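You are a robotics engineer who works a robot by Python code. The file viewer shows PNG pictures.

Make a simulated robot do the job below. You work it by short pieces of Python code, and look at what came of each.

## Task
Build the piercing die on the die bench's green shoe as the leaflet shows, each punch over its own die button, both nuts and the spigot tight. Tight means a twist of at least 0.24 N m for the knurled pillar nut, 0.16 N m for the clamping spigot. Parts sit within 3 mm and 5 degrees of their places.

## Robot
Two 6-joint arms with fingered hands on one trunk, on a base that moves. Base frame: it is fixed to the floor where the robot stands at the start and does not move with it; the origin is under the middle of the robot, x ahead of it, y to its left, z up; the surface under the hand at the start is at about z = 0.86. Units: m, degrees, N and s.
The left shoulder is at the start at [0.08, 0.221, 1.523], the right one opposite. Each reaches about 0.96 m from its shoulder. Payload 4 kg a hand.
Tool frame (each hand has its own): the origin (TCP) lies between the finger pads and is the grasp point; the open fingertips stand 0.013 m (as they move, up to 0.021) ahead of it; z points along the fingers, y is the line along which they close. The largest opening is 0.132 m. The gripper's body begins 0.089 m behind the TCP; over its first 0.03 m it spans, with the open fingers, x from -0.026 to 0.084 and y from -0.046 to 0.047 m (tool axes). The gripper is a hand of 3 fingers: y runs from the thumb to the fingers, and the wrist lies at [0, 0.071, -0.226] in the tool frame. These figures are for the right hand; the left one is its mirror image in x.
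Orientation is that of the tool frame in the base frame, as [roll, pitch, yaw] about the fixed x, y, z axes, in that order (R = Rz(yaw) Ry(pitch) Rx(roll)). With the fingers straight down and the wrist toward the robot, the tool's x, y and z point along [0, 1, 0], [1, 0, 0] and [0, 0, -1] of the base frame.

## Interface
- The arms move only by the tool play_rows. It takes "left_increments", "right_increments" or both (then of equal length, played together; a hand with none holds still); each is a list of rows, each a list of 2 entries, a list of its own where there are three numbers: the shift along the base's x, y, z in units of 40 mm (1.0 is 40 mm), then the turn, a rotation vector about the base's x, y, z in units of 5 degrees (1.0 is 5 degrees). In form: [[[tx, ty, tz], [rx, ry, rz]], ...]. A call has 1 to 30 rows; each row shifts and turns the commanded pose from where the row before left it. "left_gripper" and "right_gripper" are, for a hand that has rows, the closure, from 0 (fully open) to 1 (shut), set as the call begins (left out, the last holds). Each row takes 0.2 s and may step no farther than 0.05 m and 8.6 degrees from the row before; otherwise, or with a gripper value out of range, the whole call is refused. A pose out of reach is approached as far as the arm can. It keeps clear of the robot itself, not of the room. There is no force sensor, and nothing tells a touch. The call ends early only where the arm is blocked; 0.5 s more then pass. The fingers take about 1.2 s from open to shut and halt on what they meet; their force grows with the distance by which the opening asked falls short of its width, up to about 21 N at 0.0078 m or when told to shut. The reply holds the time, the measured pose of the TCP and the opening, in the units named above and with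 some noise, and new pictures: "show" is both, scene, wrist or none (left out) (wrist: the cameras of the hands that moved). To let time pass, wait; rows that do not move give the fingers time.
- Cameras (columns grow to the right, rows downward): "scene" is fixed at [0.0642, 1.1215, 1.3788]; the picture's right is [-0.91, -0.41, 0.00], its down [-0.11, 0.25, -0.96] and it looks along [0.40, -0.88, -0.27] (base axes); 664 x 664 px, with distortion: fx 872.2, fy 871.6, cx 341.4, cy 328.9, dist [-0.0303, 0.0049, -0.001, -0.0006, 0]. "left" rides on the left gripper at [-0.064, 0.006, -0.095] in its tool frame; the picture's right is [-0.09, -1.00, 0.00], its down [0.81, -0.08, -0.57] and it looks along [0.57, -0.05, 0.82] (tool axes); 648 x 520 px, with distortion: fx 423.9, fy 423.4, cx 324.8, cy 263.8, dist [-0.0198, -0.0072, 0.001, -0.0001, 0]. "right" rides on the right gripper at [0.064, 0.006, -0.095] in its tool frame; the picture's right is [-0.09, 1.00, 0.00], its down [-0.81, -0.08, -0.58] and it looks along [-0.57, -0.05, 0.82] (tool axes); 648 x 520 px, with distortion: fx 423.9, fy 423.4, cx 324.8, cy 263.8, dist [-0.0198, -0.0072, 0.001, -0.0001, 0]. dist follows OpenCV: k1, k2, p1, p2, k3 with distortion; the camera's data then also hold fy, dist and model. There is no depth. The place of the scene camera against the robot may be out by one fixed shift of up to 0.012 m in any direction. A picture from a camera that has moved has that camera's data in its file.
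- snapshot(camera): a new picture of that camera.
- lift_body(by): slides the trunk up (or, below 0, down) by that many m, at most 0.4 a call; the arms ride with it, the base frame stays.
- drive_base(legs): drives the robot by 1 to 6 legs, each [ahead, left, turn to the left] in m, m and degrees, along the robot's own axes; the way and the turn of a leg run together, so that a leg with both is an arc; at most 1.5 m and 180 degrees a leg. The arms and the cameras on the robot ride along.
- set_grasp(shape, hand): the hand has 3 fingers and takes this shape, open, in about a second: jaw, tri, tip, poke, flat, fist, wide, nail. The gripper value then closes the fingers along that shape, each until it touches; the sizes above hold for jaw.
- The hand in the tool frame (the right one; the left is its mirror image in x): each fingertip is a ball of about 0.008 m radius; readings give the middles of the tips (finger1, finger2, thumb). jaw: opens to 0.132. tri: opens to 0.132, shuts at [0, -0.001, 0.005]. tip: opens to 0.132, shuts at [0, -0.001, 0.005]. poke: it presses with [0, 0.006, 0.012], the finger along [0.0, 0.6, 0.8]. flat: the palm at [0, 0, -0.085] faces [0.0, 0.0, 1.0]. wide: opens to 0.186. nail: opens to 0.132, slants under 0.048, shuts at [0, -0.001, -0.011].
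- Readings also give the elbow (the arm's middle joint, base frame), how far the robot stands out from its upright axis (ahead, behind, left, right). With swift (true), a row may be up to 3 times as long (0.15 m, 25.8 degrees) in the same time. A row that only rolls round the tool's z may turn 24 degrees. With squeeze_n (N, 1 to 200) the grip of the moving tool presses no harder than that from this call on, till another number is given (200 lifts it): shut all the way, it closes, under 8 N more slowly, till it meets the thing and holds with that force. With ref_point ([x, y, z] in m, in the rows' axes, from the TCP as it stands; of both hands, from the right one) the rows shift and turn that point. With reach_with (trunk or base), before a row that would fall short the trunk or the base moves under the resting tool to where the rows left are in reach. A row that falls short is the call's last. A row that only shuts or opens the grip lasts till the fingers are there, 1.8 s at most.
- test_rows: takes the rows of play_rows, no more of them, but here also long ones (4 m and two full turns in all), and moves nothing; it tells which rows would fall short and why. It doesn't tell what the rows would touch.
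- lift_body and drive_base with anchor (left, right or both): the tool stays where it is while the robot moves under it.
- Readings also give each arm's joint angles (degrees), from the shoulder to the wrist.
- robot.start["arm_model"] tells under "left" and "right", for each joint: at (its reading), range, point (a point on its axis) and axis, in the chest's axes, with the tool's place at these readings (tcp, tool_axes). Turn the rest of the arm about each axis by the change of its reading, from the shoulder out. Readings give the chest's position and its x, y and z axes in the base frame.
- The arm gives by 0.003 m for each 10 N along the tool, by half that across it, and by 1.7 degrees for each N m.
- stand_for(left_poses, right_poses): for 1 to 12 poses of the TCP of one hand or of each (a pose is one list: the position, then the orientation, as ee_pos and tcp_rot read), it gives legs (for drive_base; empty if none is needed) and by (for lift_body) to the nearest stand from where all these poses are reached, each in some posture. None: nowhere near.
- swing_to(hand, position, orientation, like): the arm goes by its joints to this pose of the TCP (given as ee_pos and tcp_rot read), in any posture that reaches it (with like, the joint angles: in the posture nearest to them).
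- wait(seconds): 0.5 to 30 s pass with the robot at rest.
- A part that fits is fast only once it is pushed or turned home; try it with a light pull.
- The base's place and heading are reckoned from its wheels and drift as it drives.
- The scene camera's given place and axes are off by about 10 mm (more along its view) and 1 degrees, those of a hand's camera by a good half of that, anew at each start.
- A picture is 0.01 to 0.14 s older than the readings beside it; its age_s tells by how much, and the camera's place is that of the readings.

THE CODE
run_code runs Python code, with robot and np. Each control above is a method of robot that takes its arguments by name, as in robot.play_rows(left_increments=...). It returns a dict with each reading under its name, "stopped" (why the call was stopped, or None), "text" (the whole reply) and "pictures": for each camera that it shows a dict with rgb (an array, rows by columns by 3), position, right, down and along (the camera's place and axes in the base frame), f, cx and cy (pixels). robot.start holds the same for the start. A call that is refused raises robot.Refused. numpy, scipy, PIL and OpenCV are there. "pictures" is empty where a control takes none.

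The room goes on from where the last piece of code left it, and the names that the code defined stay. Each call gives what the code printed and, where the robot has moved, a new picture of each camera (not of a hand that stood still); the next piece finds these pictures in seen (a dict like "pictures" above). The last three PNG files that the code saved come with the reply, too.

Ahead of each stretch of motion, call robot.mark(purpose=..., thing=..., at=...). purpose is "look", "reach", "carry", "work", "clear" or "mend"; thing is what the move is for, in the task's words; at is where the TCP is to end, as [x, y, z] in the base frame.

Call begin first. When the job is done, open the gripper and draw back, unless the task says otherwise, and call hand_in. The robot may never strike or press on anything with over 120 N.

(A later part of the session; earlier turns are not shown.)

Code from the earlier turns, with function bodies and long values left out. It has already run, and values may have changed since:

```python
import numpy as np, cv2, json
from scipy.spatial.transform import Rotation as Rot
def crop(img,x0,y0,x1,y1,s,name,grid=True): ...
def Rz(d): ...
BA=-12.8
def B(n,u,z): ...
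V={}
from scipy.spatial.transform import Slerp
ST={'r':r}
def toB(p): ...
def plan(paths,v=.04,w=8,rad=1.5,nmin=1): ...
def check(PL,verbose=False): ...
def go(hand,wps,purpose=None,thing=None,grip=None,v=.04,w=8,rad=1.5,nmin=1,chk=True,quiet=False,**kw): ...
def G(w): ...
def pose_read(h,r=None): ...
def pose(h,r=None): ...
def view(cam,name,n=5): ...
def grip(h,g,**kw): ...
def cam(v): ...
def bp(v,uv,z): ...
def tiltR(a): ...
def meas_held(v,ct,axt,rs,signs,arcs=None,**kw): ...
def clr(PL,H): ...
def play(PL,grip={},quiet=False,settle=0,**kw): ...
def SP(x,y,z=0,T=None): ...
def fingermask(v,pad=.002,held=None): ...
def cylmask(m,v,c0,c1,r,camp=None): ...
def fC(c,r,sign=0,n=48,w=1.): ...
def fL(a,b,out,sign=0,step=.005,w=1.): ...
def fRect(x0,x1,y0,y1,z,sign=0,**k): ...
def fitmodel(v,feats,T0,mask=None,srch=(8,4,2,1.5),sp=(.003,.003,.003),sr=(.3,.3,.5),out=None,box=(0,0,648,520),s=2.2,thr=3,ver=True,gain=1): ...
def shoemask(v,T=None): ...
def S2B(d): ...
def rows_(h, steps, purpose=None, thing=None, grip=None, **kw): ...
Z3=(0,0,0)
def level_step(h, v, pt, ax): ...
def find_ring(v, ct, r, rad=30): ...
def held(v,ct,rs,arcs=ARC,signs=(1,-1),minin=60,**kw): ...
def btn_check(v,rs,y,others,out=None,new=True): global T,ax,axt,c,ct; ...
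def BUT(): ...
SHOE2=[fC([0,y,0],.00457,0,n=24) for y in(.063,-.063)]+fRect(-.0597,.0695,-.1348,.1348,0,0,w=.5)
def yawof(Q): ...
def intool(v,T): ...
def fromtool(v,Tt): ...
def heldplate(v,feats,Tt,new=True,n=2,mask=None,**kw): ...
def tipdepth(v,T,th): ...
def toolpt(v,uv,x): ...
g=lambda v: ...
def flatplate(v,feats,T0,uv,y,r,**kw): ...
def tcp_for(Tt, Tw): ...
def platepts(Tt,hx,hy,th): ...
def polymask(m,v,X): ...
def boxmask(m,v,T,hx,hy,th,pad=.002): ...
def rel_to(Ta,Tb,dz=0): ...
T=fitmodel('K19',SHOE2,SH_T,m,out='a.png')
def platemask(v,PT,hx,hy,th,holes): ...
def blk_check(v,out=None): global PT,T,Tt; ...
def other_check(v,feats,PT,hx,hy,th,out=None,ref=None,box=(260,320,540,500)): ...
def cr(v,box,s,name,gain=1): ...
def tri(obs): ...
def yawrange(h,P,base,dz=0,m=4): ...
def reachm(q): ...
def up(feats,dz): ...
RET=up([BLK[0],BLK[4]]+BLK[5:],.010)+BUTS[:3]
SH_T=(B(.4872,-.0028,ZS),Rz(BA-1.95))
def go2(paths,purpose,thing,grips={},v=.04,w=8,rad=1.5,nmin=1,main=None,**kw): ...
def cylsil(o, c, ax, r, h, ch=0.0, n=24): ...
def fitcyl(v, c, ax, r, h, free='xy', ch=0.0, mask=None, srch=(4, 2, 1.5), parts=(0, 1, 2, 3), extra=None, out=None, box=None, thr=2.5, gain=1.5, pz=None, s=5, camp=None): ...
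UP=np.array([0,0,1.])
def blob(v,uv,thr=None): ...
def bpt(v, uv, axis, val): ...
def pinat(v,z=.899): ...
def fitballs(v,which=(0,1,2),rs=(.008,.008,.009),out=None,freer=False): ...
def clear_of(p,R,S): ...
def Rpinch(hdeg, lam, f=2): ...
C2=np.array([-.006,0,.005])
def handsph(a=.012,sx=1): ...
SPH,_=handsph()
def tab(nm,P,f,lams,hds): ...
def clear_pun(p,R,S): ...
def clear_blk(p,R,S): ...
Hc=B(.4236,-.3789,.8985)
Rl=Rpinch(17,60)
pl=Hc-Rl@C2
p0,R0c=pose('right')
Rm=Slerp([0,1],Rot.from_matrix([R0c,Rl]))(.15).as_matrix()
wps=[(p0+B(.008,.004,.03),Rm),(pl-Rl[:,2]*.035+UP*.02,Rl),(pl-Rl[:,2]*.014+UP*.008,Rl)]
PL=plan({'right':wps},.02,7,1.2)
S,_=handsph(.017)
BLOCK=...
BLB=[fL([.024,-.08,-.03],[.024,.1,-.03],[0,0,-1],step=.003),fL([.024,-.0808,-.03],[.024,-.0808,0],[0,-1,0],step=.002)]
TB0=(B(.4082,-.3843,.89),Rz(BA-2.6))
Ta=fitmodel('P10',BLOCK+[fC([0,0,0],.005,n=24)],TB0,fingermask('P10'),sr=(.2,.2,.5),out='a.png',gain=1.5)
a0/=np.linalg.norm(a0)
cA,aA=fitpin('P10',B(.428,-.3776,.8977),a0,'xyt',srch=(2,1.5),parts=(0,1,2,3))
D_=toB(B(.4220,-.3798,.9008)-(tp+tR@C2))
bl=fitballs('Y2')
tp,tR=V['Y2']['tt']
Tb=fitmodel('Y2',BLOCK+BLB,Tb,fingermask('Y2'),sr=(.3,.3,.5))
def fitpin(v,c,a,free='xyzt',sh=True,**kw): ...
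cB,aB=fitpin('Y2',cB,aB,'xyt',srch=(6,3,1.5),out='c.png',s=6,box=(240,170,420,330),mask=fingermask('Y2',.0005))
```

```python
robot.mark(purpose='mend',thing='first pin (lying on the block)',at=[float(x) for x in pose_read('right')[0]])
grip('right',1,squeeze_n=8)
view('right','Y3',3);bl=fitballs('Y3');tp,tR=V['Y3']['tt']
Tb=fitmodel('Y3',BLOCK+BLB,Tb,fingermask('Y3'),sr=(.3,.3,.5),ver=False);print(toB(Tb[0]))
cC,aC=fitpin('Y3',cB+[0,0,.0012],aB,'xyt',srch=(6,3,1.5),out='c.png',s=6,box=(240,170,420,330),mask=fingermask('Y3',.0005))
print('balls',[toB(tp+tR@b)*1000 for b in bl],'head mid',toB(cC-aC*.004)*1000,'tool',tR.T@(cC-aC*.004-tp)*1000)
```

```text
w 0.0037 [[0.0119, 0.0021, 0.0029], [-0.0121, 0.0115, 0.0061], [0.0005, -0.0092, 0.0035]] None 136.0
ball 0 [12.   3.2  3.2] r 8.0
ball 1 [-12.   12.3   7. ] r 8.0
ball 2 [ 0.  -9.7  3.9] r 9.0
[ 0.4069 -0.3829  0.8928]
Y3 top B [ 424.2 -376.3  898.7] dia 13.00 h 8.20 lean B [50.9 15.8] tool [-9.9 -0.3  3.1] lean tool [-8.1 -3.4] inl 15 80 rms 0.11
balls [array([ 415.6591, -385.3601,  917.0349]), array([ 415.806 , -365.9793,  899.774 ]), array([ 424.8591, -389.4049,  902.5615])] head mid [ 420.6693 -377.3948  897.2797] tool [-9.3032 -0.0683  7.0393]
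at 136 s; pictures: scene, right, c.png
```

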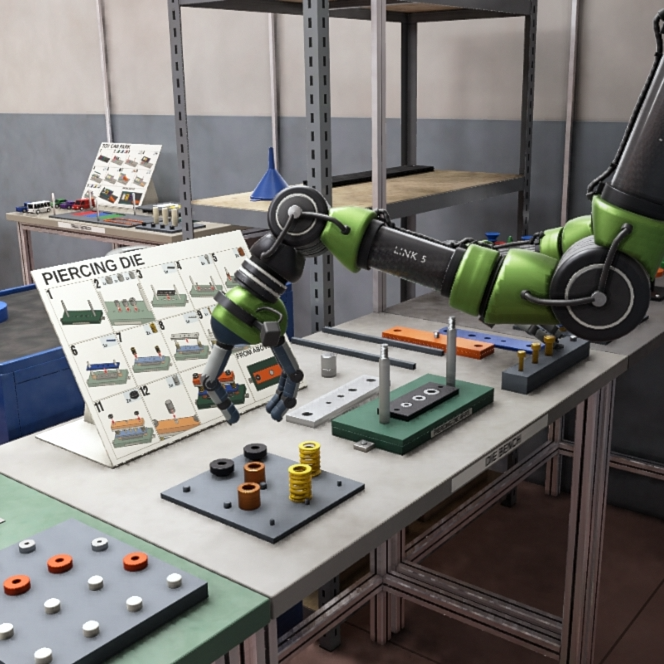

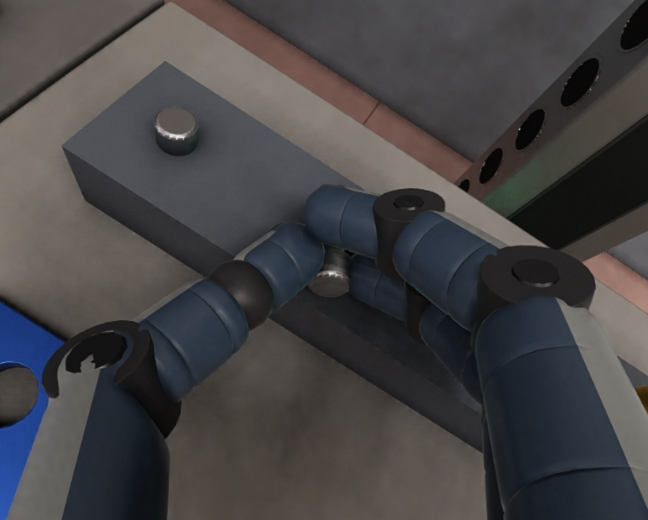

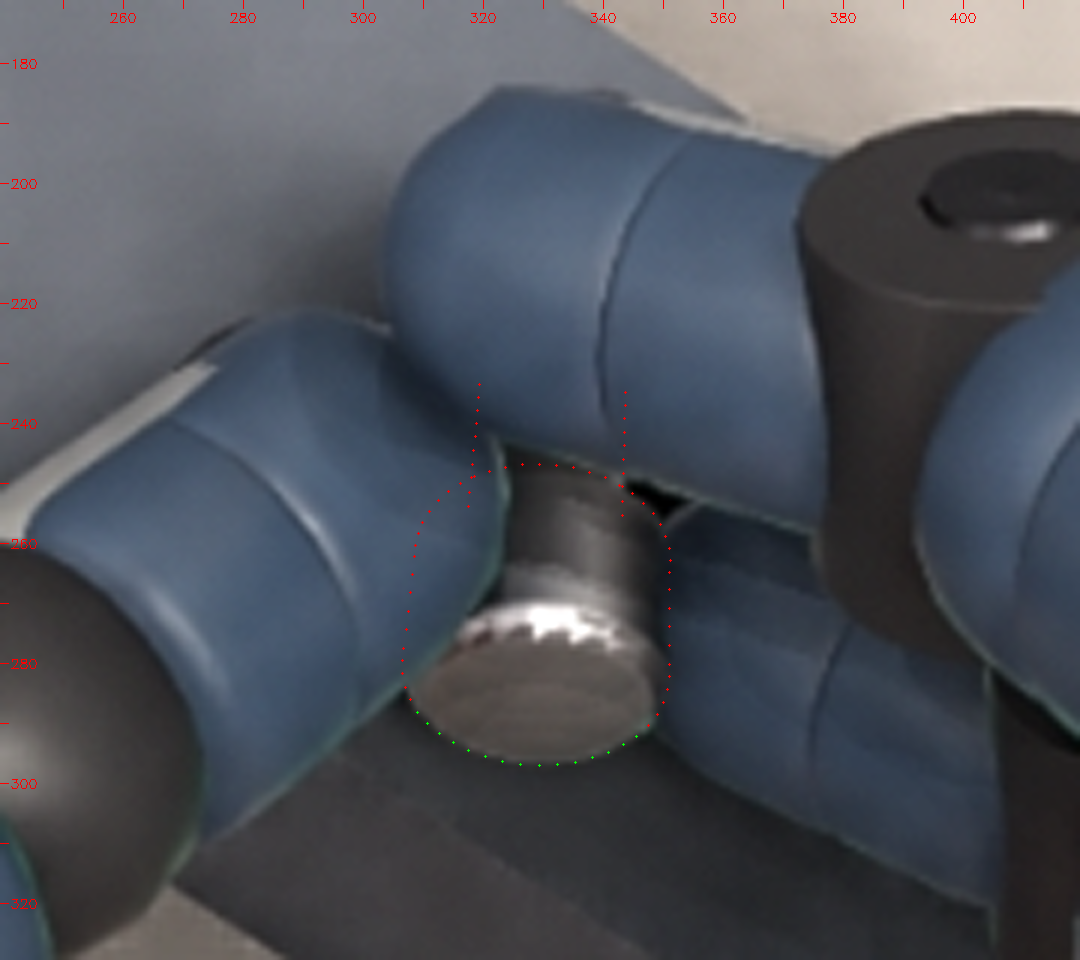

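```python
def rot_about(P,rvB,p0):
    # TCP shift (bench) for a turn rvB (deg, bench axes) about point P
    Q=Rot.from_rotvec(np.radians(B(*rvB))).as_matrix();return toB(P+Q@(p0-P)-p0)
rv=np.array([.956,.29,0])*5;d0=rot_about(tp+tR@C2,rv,tp)
rows_('right',[(Z3,Z3),(d0*.5+[0,0,-.0012],rv*.5),(d0*.5+[0,0,-.0012],rv*.5),(Z3,Z3)],'mend','first pin (lying on the block)',grip=1,squeeze_n=4)
def lookpin(v):
    global Tb,cC,aC,tp,tR
    view('right',v,3);bl=fitballs(v);tp,tR=V[v]['tt']
    Tb=fitmodel(v,BLOCK+BLB,Tb,fingermask(v),sr=(.3,.3,.5),ver=False);print('block',toB(Tb[0]),'ball heights',[round(float((Tb[1].T@(tp+tR@b-Tb[0]))[2]*1000),1) for b in bl],'span',np.linalg.norm(bl[1]-bl[2]))
    cr(v,(240,170,420,330),6,'c.png',1.5)
lookpin('Y4')
```

```text
cmd [ 0.1793 -0.5912 -2.6504] moved [ 0.9174 -1.3298 -1.7   ] now [ 424.9877 -381.5258  907.4   ] w 0.0041 t 137.1 None
ball 0 [12.   4.1  3.8] r 8.0
ball 1 [-12.   12.4   7.8] r 8.0
ball 2 [ 0.  -9.3  4.8] r 9.0
block [ 0.4076 -0.383   0.8931] ball heights [22.7, 6.6, 7.3] span 0.024998296203491605
at 137 s; pictures: scene, right, c.png
```

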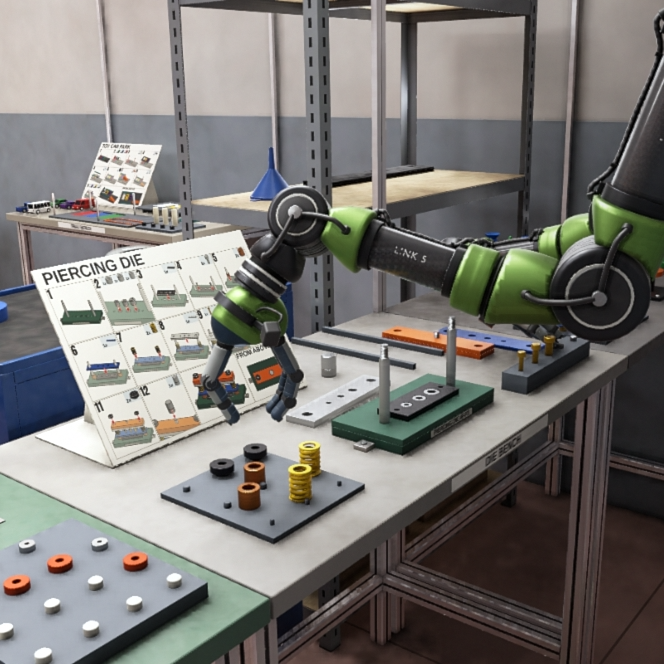

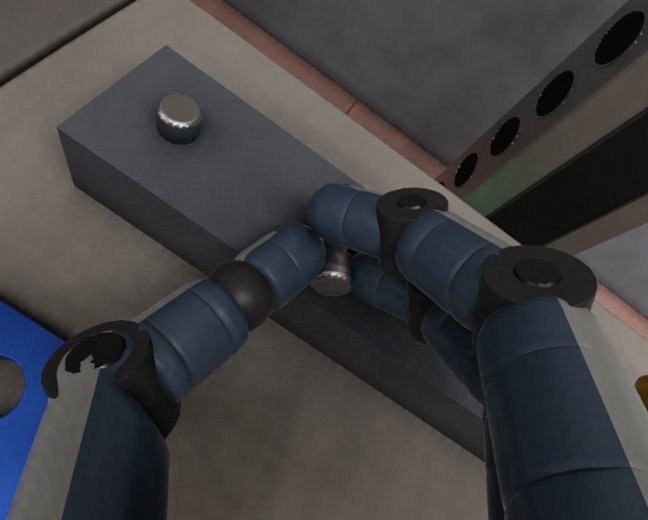

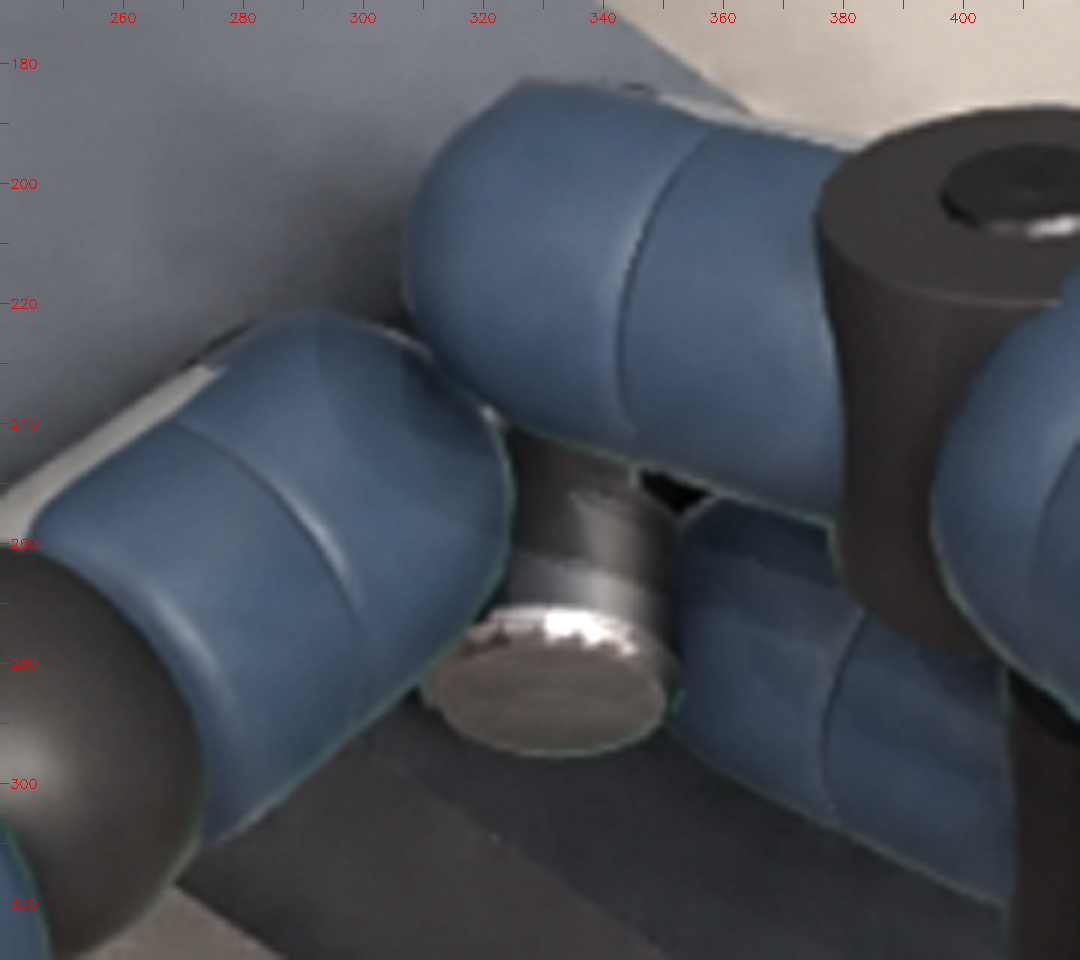

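```python
rows_('right',[((0,0,.003),Z3),((0,0,.004),Z3),(Z3,Z3)],'mend','first pin (lying on the block)')
lookpin('Y5')
```

```text
cmd [0. 0. 7.] moved [-0.7489  2.3936  4.4   ] now [ 424.2388 -379.1322  911.8   ] w 0.0034 t 138.1 None
ball 0 [12.   4.6  4.2] r 8.0
ball 1 [-12.   11.    7.2] r 8.0
ball 2 [  0.  -11.2   5.9] r 9.0
block [ 0.407  -0.3824  0.8932] ball heights [27.4, 11.0, 10.5] span 0.02529934681204463
at 138 s; pictures: scene, right, c.png
```

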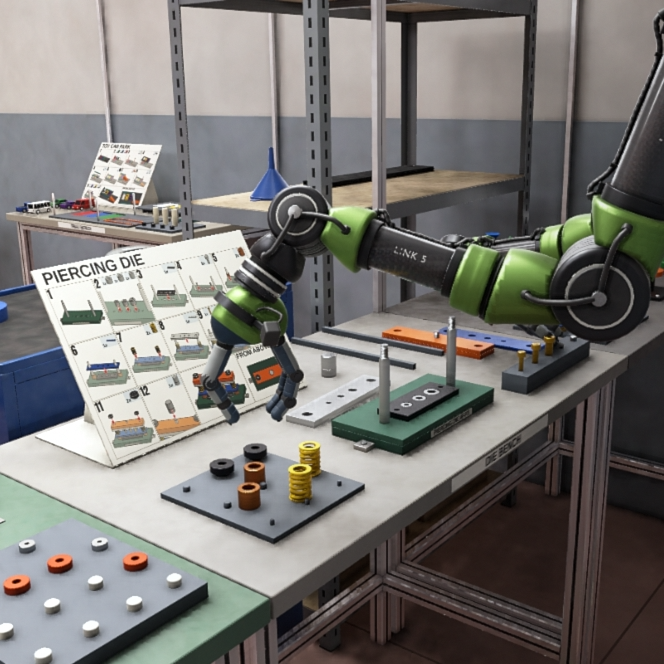

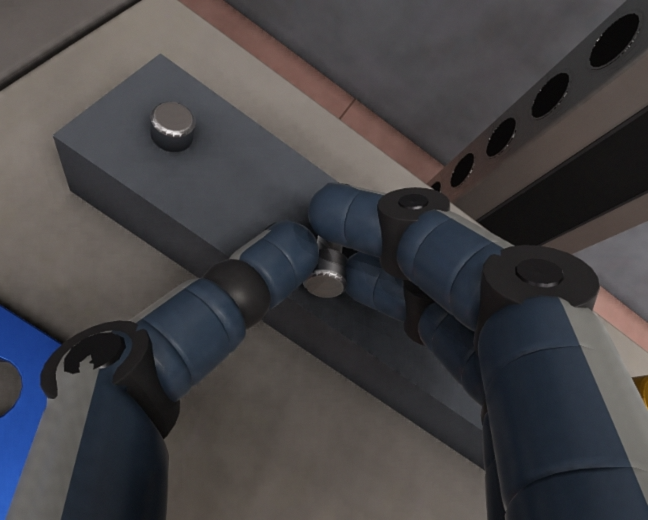

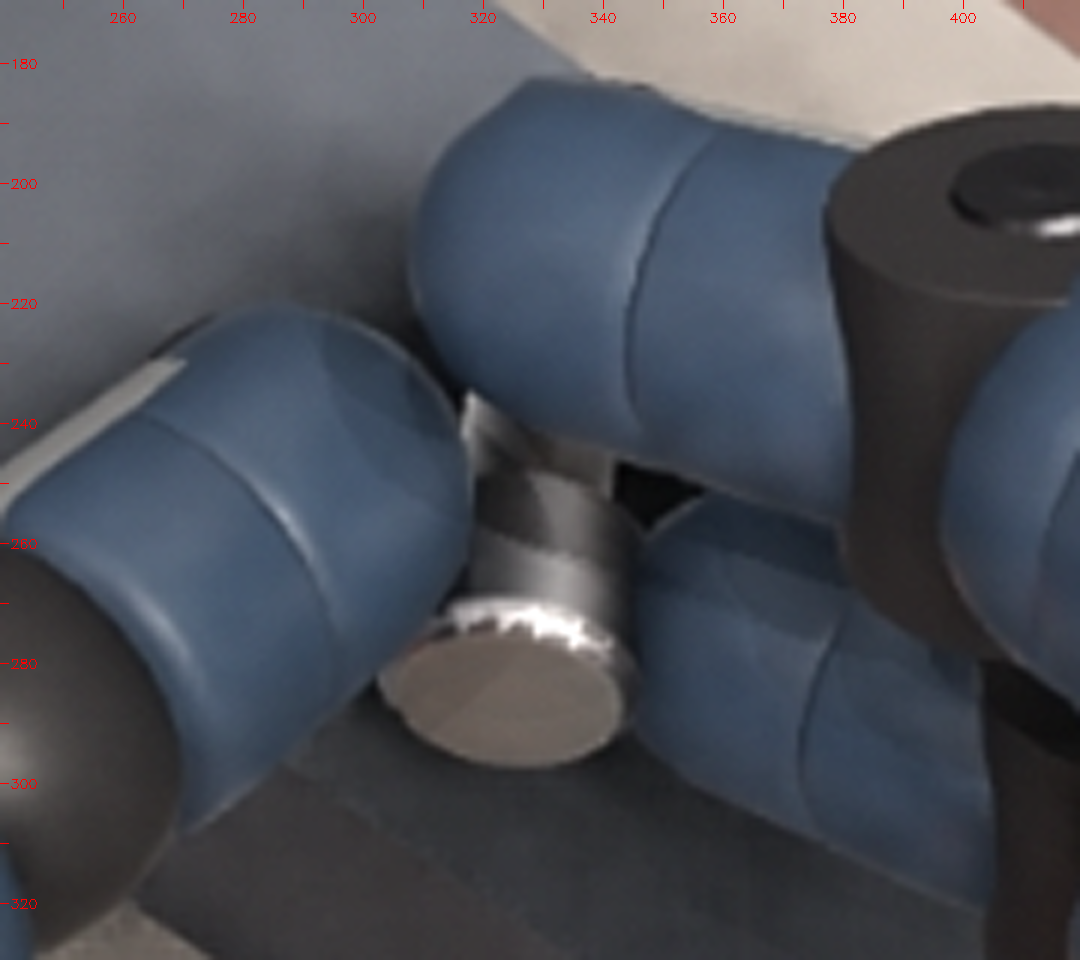

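```python
rows_('right',[((0,0,.005),Z3),((0,0,.007),Z3),(Z3,Z3)],'mend','first pin (lying on the block)')
lookpin('Y6')
```

```text
cmd [ 0.  0. 12.] moved [ 0.1949 -2.2118 12.8   ] now [ 424.4336 -381.344   924.6   ] w 0.0032 t 139.1 None
ball 0 [12.   4.6  4.1] r 8.0
ball 1 [-12.   11.3   6.9] r 8.0
ball 2 [  0.  -11.    4.6] r 9.0
block [ 0.4077 -0.3827  0.8927] ball heights [39.6, 23.5, 23.4] span 0.025406759426155622
at 139 s; pictures: scene, right, c.png
```

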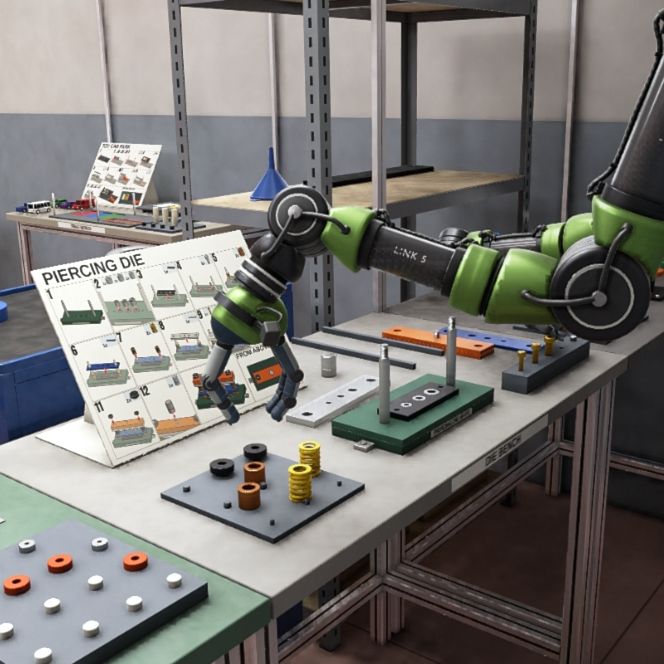

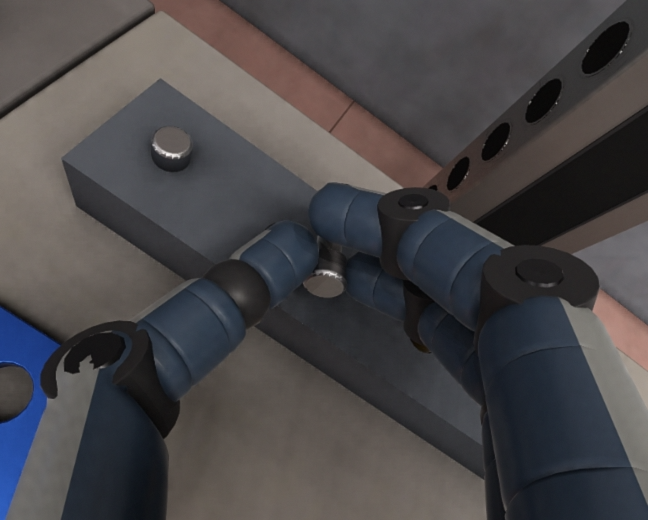

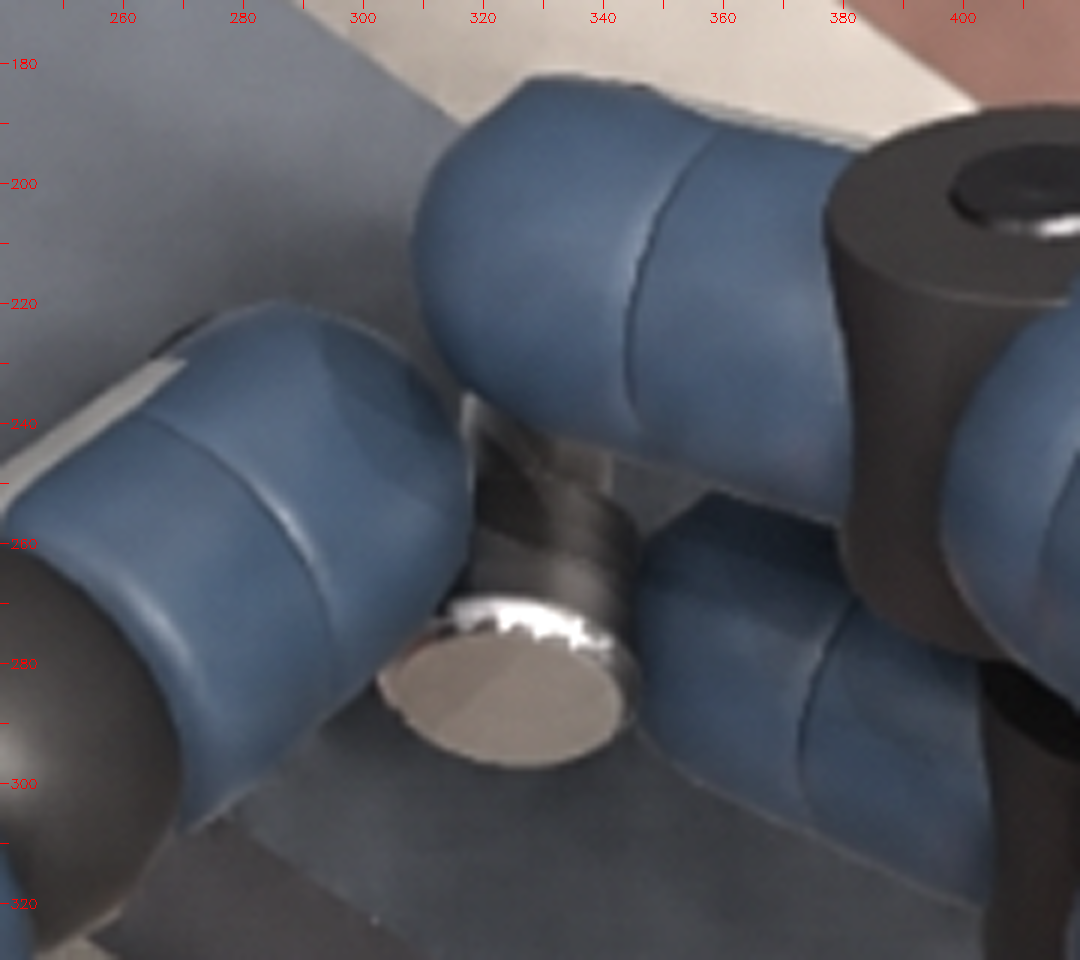

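```python
def pinfeats(o,c,a,rt=.0055,hh=.009,ch=.001,L=.027):
    Q=Rot.align_vectors([a],[[0,0,1]])[0].as_matrix();ol=Q.T@(o-c);az=np.arctan2(ol[1],ol[0]);D=np.hypot(*ol[:2])
    def arc(r,z,a0,a1,n,name,w=1.):
        t=az+np.linspace(a0,a1,n);e=np.c_[np.cos(t),np.sin(t),0*t];return dict(X=r*e+[0,0,z],T=np.c_[-e[:,1],e[:,0],0*t],N=e,sign=0,w=w,name=name)
    F=[arc(rt,0,.9,2*np.pi-.9,40,'top'),arc(.0065,-ch,-1.1,1.1,16,'chamf'),arc(.0065,-hh,-1.4,1.4,20,'under')]
    for r,z0,z1 in((.0065,-.002,-hh+.001),(.004,-hh-.001,-L+.0025)):
        al=np.arccos(r/D)
        for sg in(1,-1):
            e=np.array([np.cos(az+sg*al),np.sin(az+sg*al),0]);f=fL(r*e+[0,0,z0],r*e+[0,0,z1],e,step=.0007);F.append(f)
    F.append(arc(.003,-L,-1.0,1.0,8,'tip'))
    return F,(c,Q)
def fitpin2(v,c,a,out=None,mask=None,box=(270,200,390,320),sp=(.002,.002,.002),sr=(6,6,.01),srch=(3,2,1.2),drop=(),s=8,**kw):
    o,_=cam(v)
    for k in range(2):
        F,T0=pinfeats(o,c,a,**kw);F=[f for i,f in enumerate(F) if i not in drop]
        c,Q=fitmodel(v,F,T0,fingermask(v,0) if mask is None else mask,srch=srch if k==0 else srch[-2:],sp=sp,sr=sr,out=out if k else None,box=box,s=s,thr=2,ver=bool(k),gain=1.6);a=Q[:,2]
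    tp,tR=V[v]['tt'];print(v,'top B',toB(c)*1000,'axis B',toB(a),'| tool top',tR.T@(c-tp)*1000,'axis',tR.T@a,'tip',tR.T@(c-a*.027-tp)*1000);return c,a
zm=np.zeros((520,648),np.uint8)
c_,a_=fitpin2('Y2',cB+aB*.001+[0.0005,0,.001],aB,out='a.png',mask=zm)
c_,a_=fitpin2('Y2',bp('Y2',(177.5,123.5),.9005),UP,out='b.png',box=(120,80,240,200),drop=(5,6,7),mask=zm)
tp,tR=V['Y6']['tt'];tp2,tR2=V['Y2']['tt'];a6=tR@tR2.T@aB;o6=cam('Y6')[0];d6=bp('Y6',(324.5,286),.5)-o6;c6=o6+d6/np.linalg.norm(d6)*.124
m6=np.ones((520,648),np.uint8);cv2.fillPoly(m6,[np.array([(318,238),(330,245),(348,249),(350,300),(300,302),(300,284),(318,266),(320,252)])],0)
c6,a6=fitpin2('Y6',c6,a6,out='c.png',mask=m6)
```

```text
Y2 shift mm [-0.0372 -0.0096  0.0326] rot deg [-0.0044  0.0222 -0.    ]
    [('top', 36, 40, 0.0), ('chamf', 12, 16, 0.08), ('under', 20, 20, -0.04), ('l[ 1. -6. -5.]', 8, 8, -0.11), ('l[-2.  6. -5.]', 8, 8, 0.01), ('l[  1.  -4. -17.]', 18, 20, 0.09), ('l[ -1.   4. -17.]', 19, 20, 0.09), ('tip', 3, 8, 0.16)]
Y2 top B [ 428.5785 -378.2249  899.9251] axis B [0.9375 0.2555 0.236 ] | tool top [-9.2261 -2.9232  2.2889] axis [-0.2465 -0.1459 -0.9581] tip [-2.5714  1.0168 28.1577]
Y2 shift mm [-0.1121 -0.0365 -0.1619] rot deg [-0.1185  0.1283 -0.    ]
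    [('top', 38, 40, -0.0), ('chamf', 10, 16, 0.02), ('under', 20, 20, 0.04), ('l[-2.  6. -5.]', 6, 8, -0.2), ('l[ 3. -6. -5.]', 4, 8, -0.03)]
Y2 top B [ 405.2036 -441.3859  899.3499] axis B [-0.0085  0.007   0.9999] | tool top [ 31.5784 -43.0752  37.769 ] axis [ 0.7819  0.3749 -0.4981] tip [ 10.4675 -53.1967  51.2182]
Y6 shift mm [-0.0233 -0.0109  0.025 ] rot deg [-0.119   0.0474 -0.    ]
    [('top', 37, 40, -0.02), ('chamf', 10, 12, -0.09), ('under', 11, 13, 0.08), ('l[-3.  6. -5.]', 5, 8, 0.83), ('l[ -2.   4. -17.]', 7, 8, 0.08)]
Y6 top B [ 427.0385 -375.5993  914.2319] axis B [0.9339 0.2659 0.2391] | tool top [-10.3277  -1.6657   1.847 ] axis [-0.2567 -0.1168 -0.9594] tip [-3.3964  1.489  27.7507]
at 139 s; pictures: a.png, b.png, c.png
```

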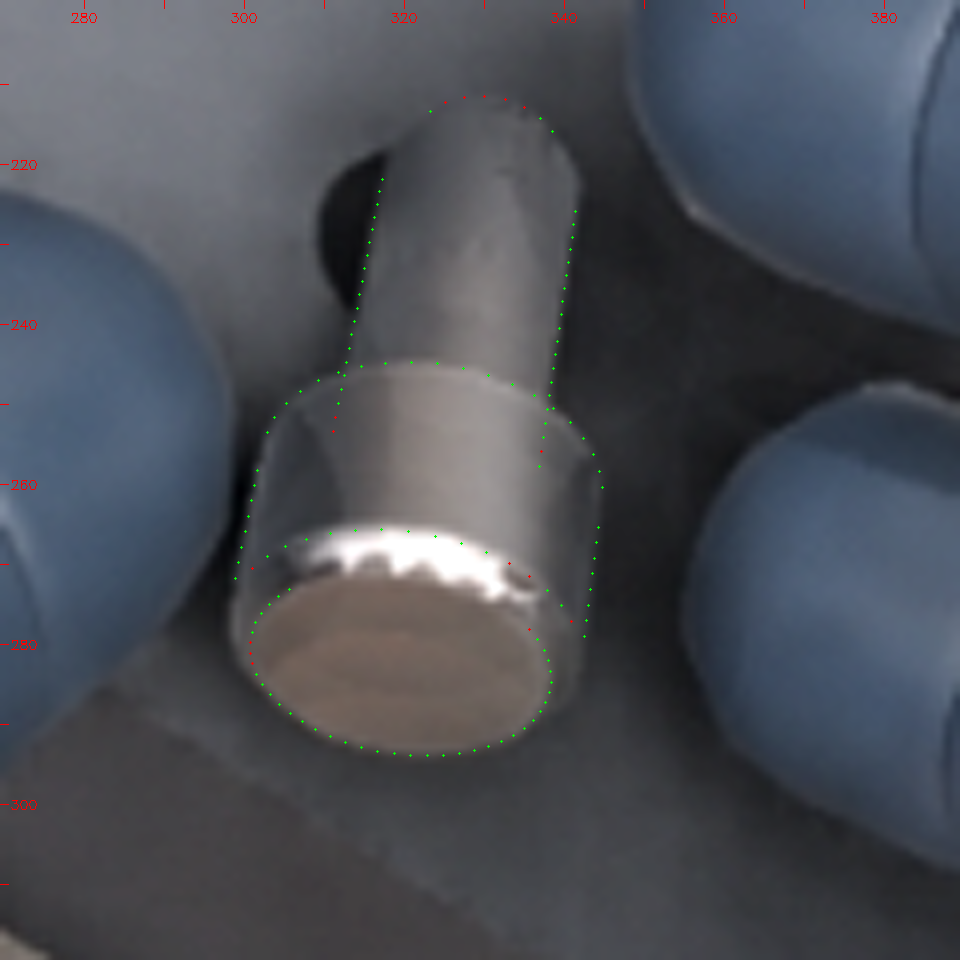

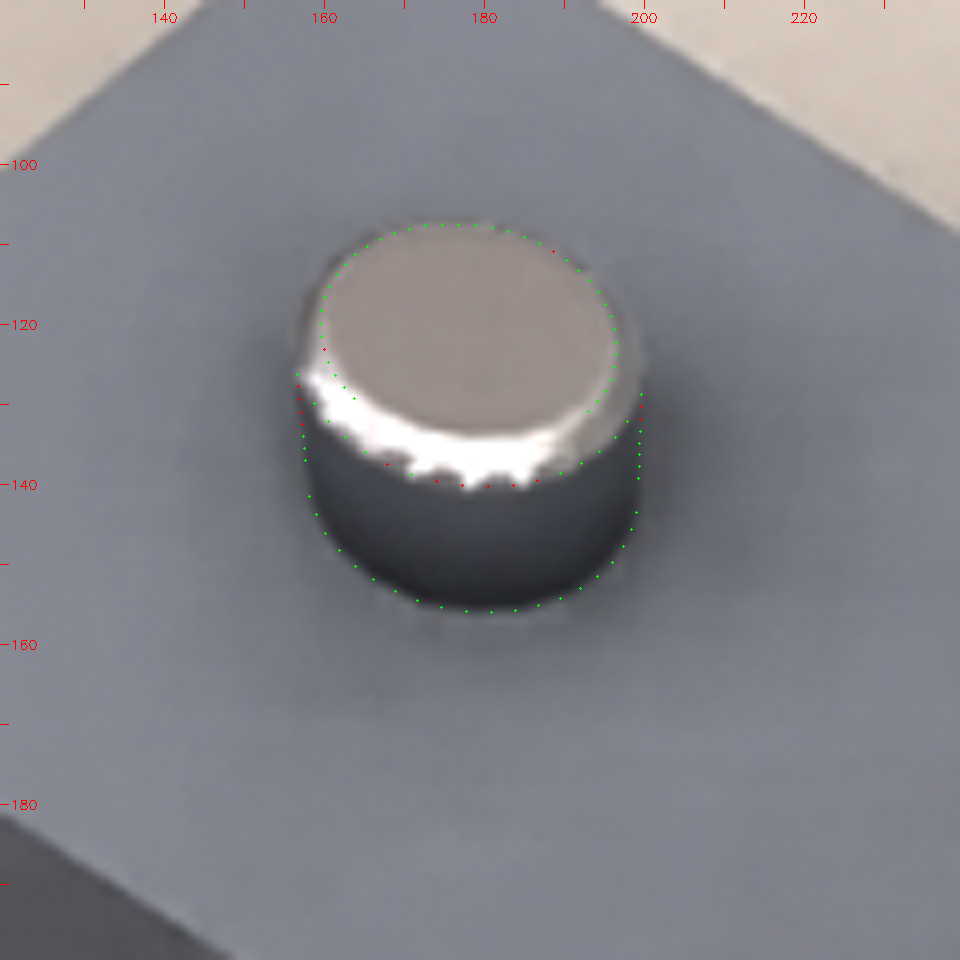

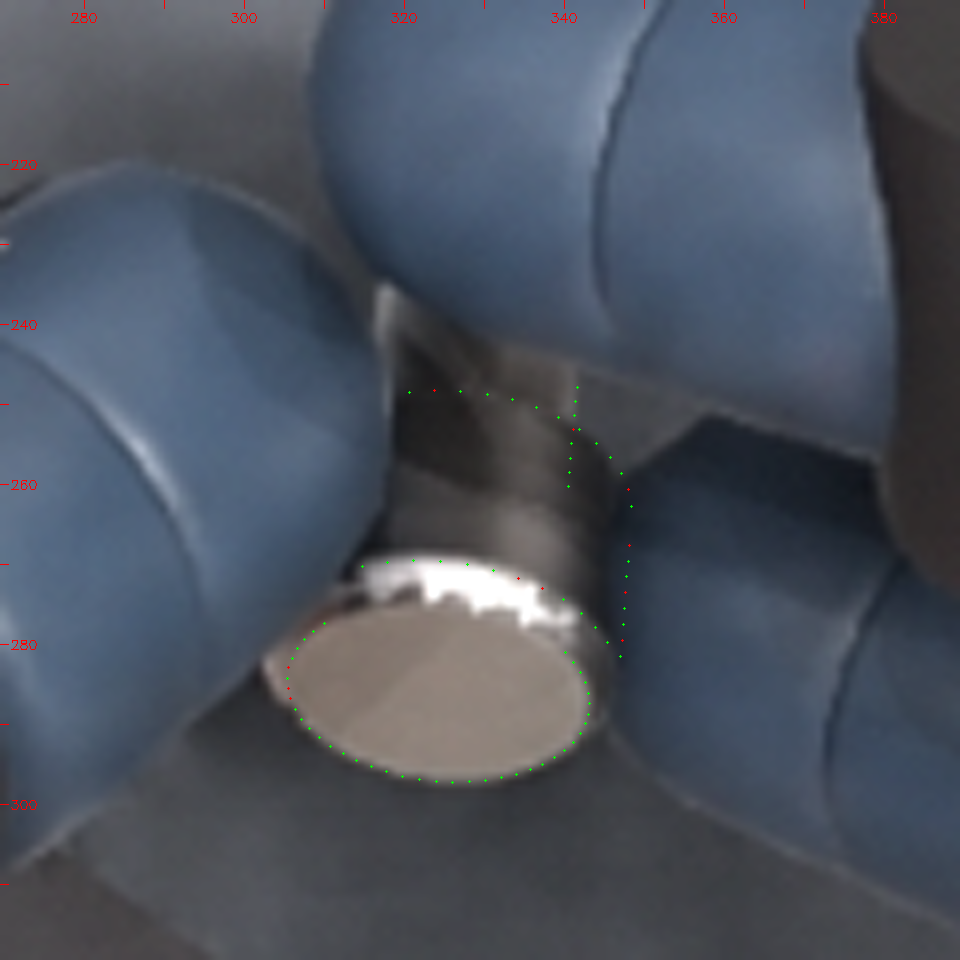

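```python
pin_a=np.array([-.2567,-.1168,-.9594]);pin_top=np.array([-9.7,-1.6,1.0])/1000;pin_tip=pin_top-pin_a*.027
def Raxis(a,ref,az):
    # tool rotation with tool vector a pointing up and tool vector ref toward bench azimuth az
    e=np.array(ref,float);e=e-a*(e@a);e/=np.linalg.norm(e);Mt=np.c_[e,np.cross(a,e),a];hb=B(np.cos(np.radians(az)),np.sin(np.radians(az)),0)
    return np.c_[hb,np.cross(UP,hb),UP]@Mt.T
sv=np.array([.903,.429,0]);Rf=Raxis(pin_a,sv,235);p0,R0c=pose('right');sl=Slerp([0,1],Rot.from_matrix([R0c,Rf]))
def at_tip(X,R): return (X-R@pin_tip,R)
hole=SP(0,.063,.010)
wps=[(p0+B(.012,0,.035),sl(.1).as_matrix()),at_tip(B(.425,-.27,.965),sl(.6).as_matrix()),at_tip(B(.415,-.12,.945),Rf),at_tip(B(.425,-.02,.93),Rf),at_tip(hole+UP*.022-B(.004,.004,0),Rf),at_tip(hole+UP*.008,Rf)]
PL=plan({'right':wps},.028,7,1.3);check(PL)
print([round(float(clear_of(p,R,SPH)[0]*1000)) for p,R in PL['right']]);print([round(float(clear_pun(p,R,SPH)[0]*1000)) for p,R in PL['right']]);print([round(float((p+R@pin_tip)[2]),3) for p,R in PL['right']])
```

```text
right 22 margins [13, 12, 9, 8, 8, 9, 10, 11, 13, 16, 20, 20, 20, 21, 22, 24, 27, 30, 34, 38, 43, 47, 49] end [ -34.   -2.    0.   98.  -35.  -60. -111.]
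[162, 169, 177, 181, 177, 170, 163, 154, 143, 127, 109, 89, 66, 44, 23, 10, 15, 32, 47, 34, 32, 17, 13]
[9, 17, 23, 28, 32, 37, 44, 48, 50, 49, 45, 42, 51, 70, 92, 109, 116, 127, 141, 157, 172, 182, 181]
[0.909, 0.92, 0.934, 0.944, 0.948, 0.952, 0.956, 0.96, 0.962, 0.96, 0.957, 0.953, 0.949, 0.946, 0.942, 0.938, 0.934, 0.93, 0.926, 0.923, 0.917, 0.911, 0.903]
at 139 s; pictures: none, as the robot has not moved
```

```python
wps[2]=at_tip(B(.410,-.12,.945),Rf);wps[3]=at_tip(B(.420,-.02,.93),Rf)
go('right',wps,'carry','first pin',v=.028,w=7,rad=1.3,settle=1)
def holecheck(v,y,hand='right',out='a.png',mk=None):
    global T,tp,tR
    view(hand,v,4);tp,tR=V[v]['tt']
    m=shoemask(v);cylmask(m,v,tp+tR@pin_top,tp+tR@pin_tip,.0075)
    T=fitmodel(v,SHOE2[2:]+RET,SH_T,m|platemask(v,(SH_T[0]+[0,0,.01],SH_T[1]),.0,.0,.0,()) if False else m,srch=(8,4,2,1.5),sp=(.003,.003,.002),sr=(.3,.3,.5),out=out,gain=1.6)
    d=T[1].T@(tp+tR@pin_tip-SP(0,y,.01,T));print('tip-hole mm',d*1000,'axis',np.degrees(T[1].T@tR@pin_a)[:2]);return d
d=holecheck('Y7',.063)
c7,a7=fitpin2('Y7',tp+tR@(pin_top),tR@pin_a,out='c.png',mask=m6)
view('scene','S33',12);cr('S33',(360,370,440,430),13,'b.png',1.6)
```

```text
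right B [0.4864 0.0508 0.9274] byaw 261.39 z [ 0.1606  0.2338 -0.9589] w 0.0 [-34.5, -2.1, 0.0, 96.7, -35.5, -59.2, -109.9]
t 143.9 stopped None base [-0.0117, -0.0538, -0.8] chest z 1.5223
  err mm [ 0.1588 -0.1231 -0.4312] deg [-0.0343 -0.1649 -0.0096]
Y7 shift mm [-0.3936  0.9162 -0.6668] rot deg [-0.0019 -0.0251 -0.0147]
    [('l[-60.   0.   0.]', 9, 14, -0.15), ('l[70.  0.  0.]', 21, 21, -0.27), ('l[  5. 135.   0.]', 1, 2, 0.96), ('l[-28.   0.   0.]', 1, 10, -1.11), ('l[28.  0.  0.]', 13, 16, 0.16), ('c[ 0. 36. 10.]', 40, 40, 0.06), ('c[ 0.  0. 10.]', 24, 24, 0.05)]
tip-hole mm [ 0.6243 -1.0308  8.247 ] axis [-0.1431 -0.0106]
Y7 shift mm [-0.2659 -0.1769  0.2956] rot deg [-3.679   1.0421 -0.    ]
    [('top', 18, 40, 0.11), ('chamf', 7, 15, -0.12), ('under', 5, 12, -0.3), ('l[ -4.   2. -17.]', 5, 5, 0.01)]
Y7 top B [489.3029  59.7015 929.6826] axis B [-0.0248  0.2116  0.977 ] | tool top [-9.4965 -1.5383  0.3368] axis [-0.4499 -0.0546 -0.8914] tip [ 2.6507 -0.0629 24.4048]
at 144 s; pictures: scene, right, a.png, c.png, b.png
```

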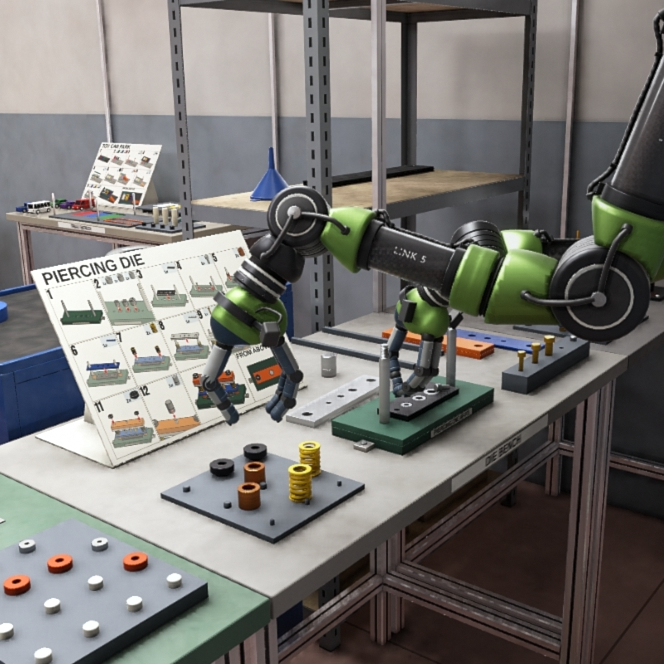

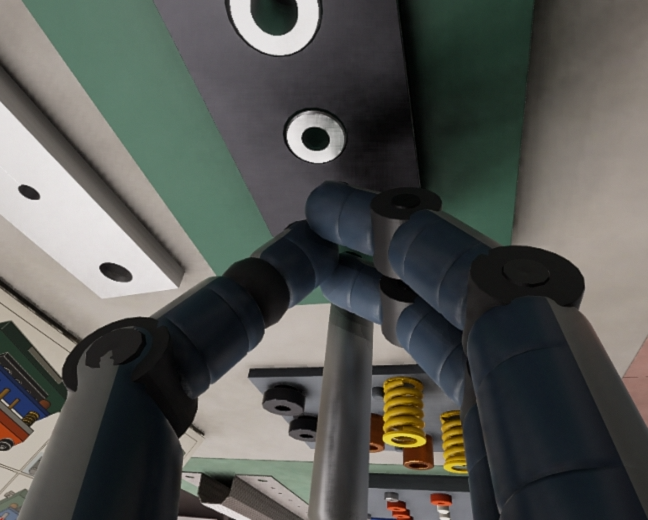

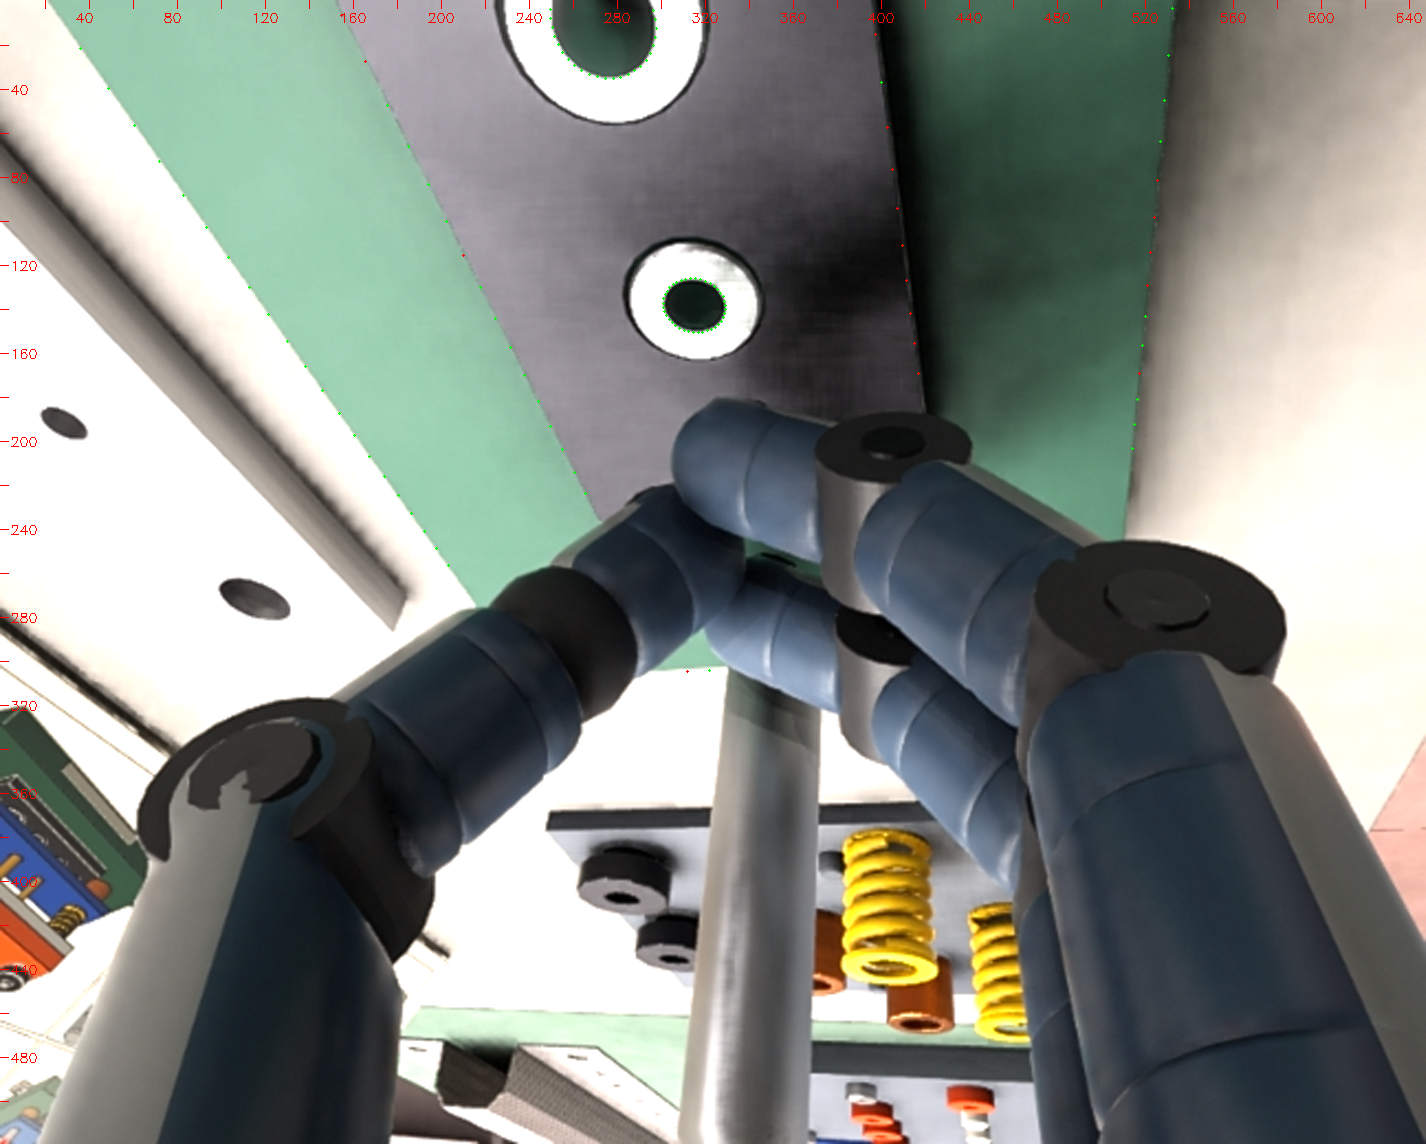

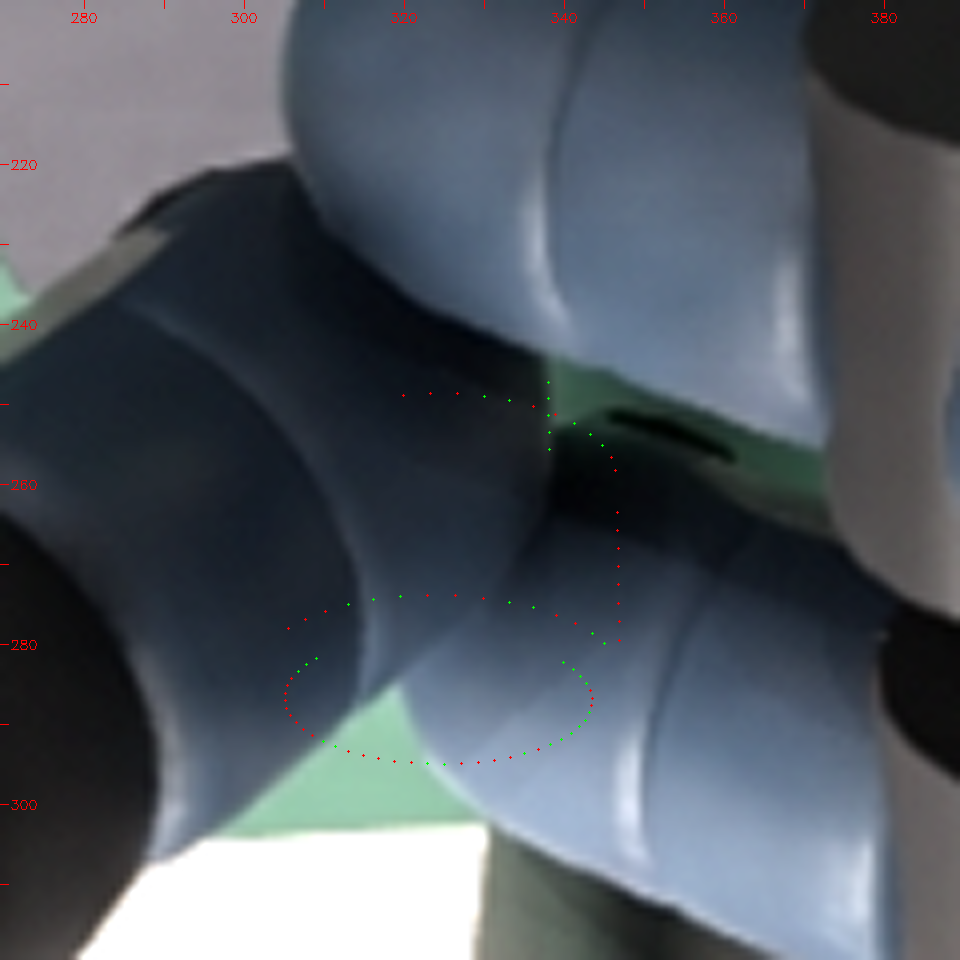

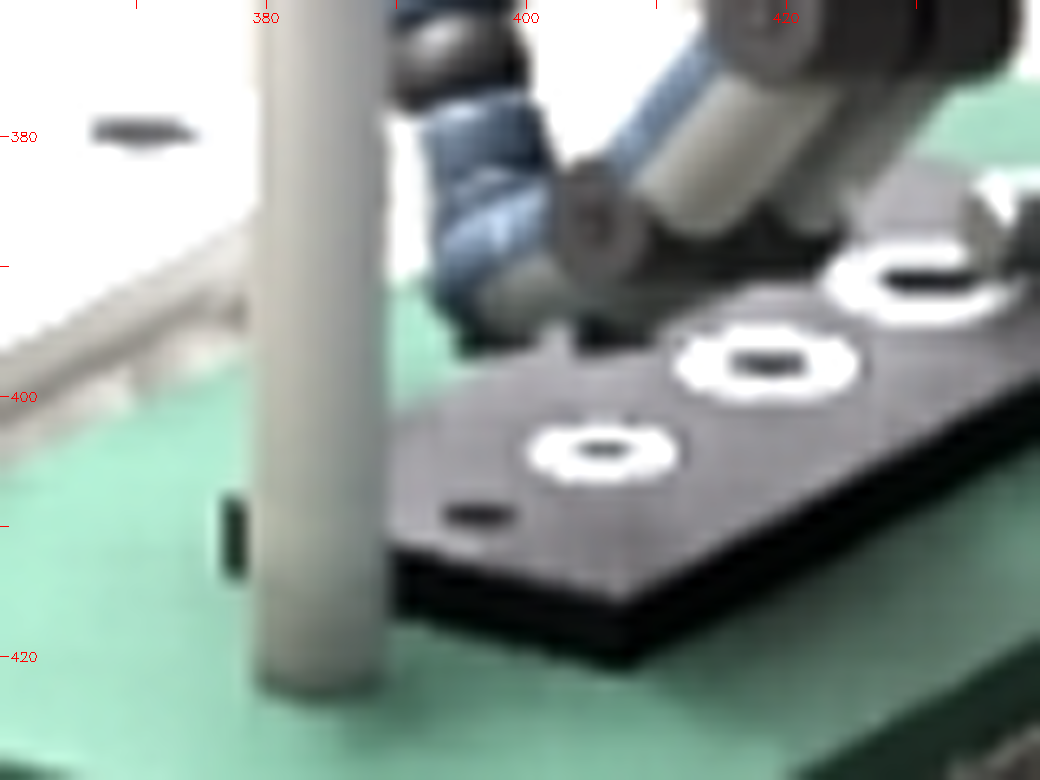

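```python
cr('S33',(410,360,480,410),15,'b.png',1.3)
dd=np.abs(V['S33']['rgb'].astype(float)-V['S32']['rgb'].astype(float)).sum(2)
crop(np.clip(np.dstack([dd]*3)*2,0,255).astype(np.uint8),300,300,640,500,3,'a.png')
cr('S33',(300,300,640,500),4,'c.png',1.2)
```

```text
at 144 s; pictures: b.png, a.png, c.png
```

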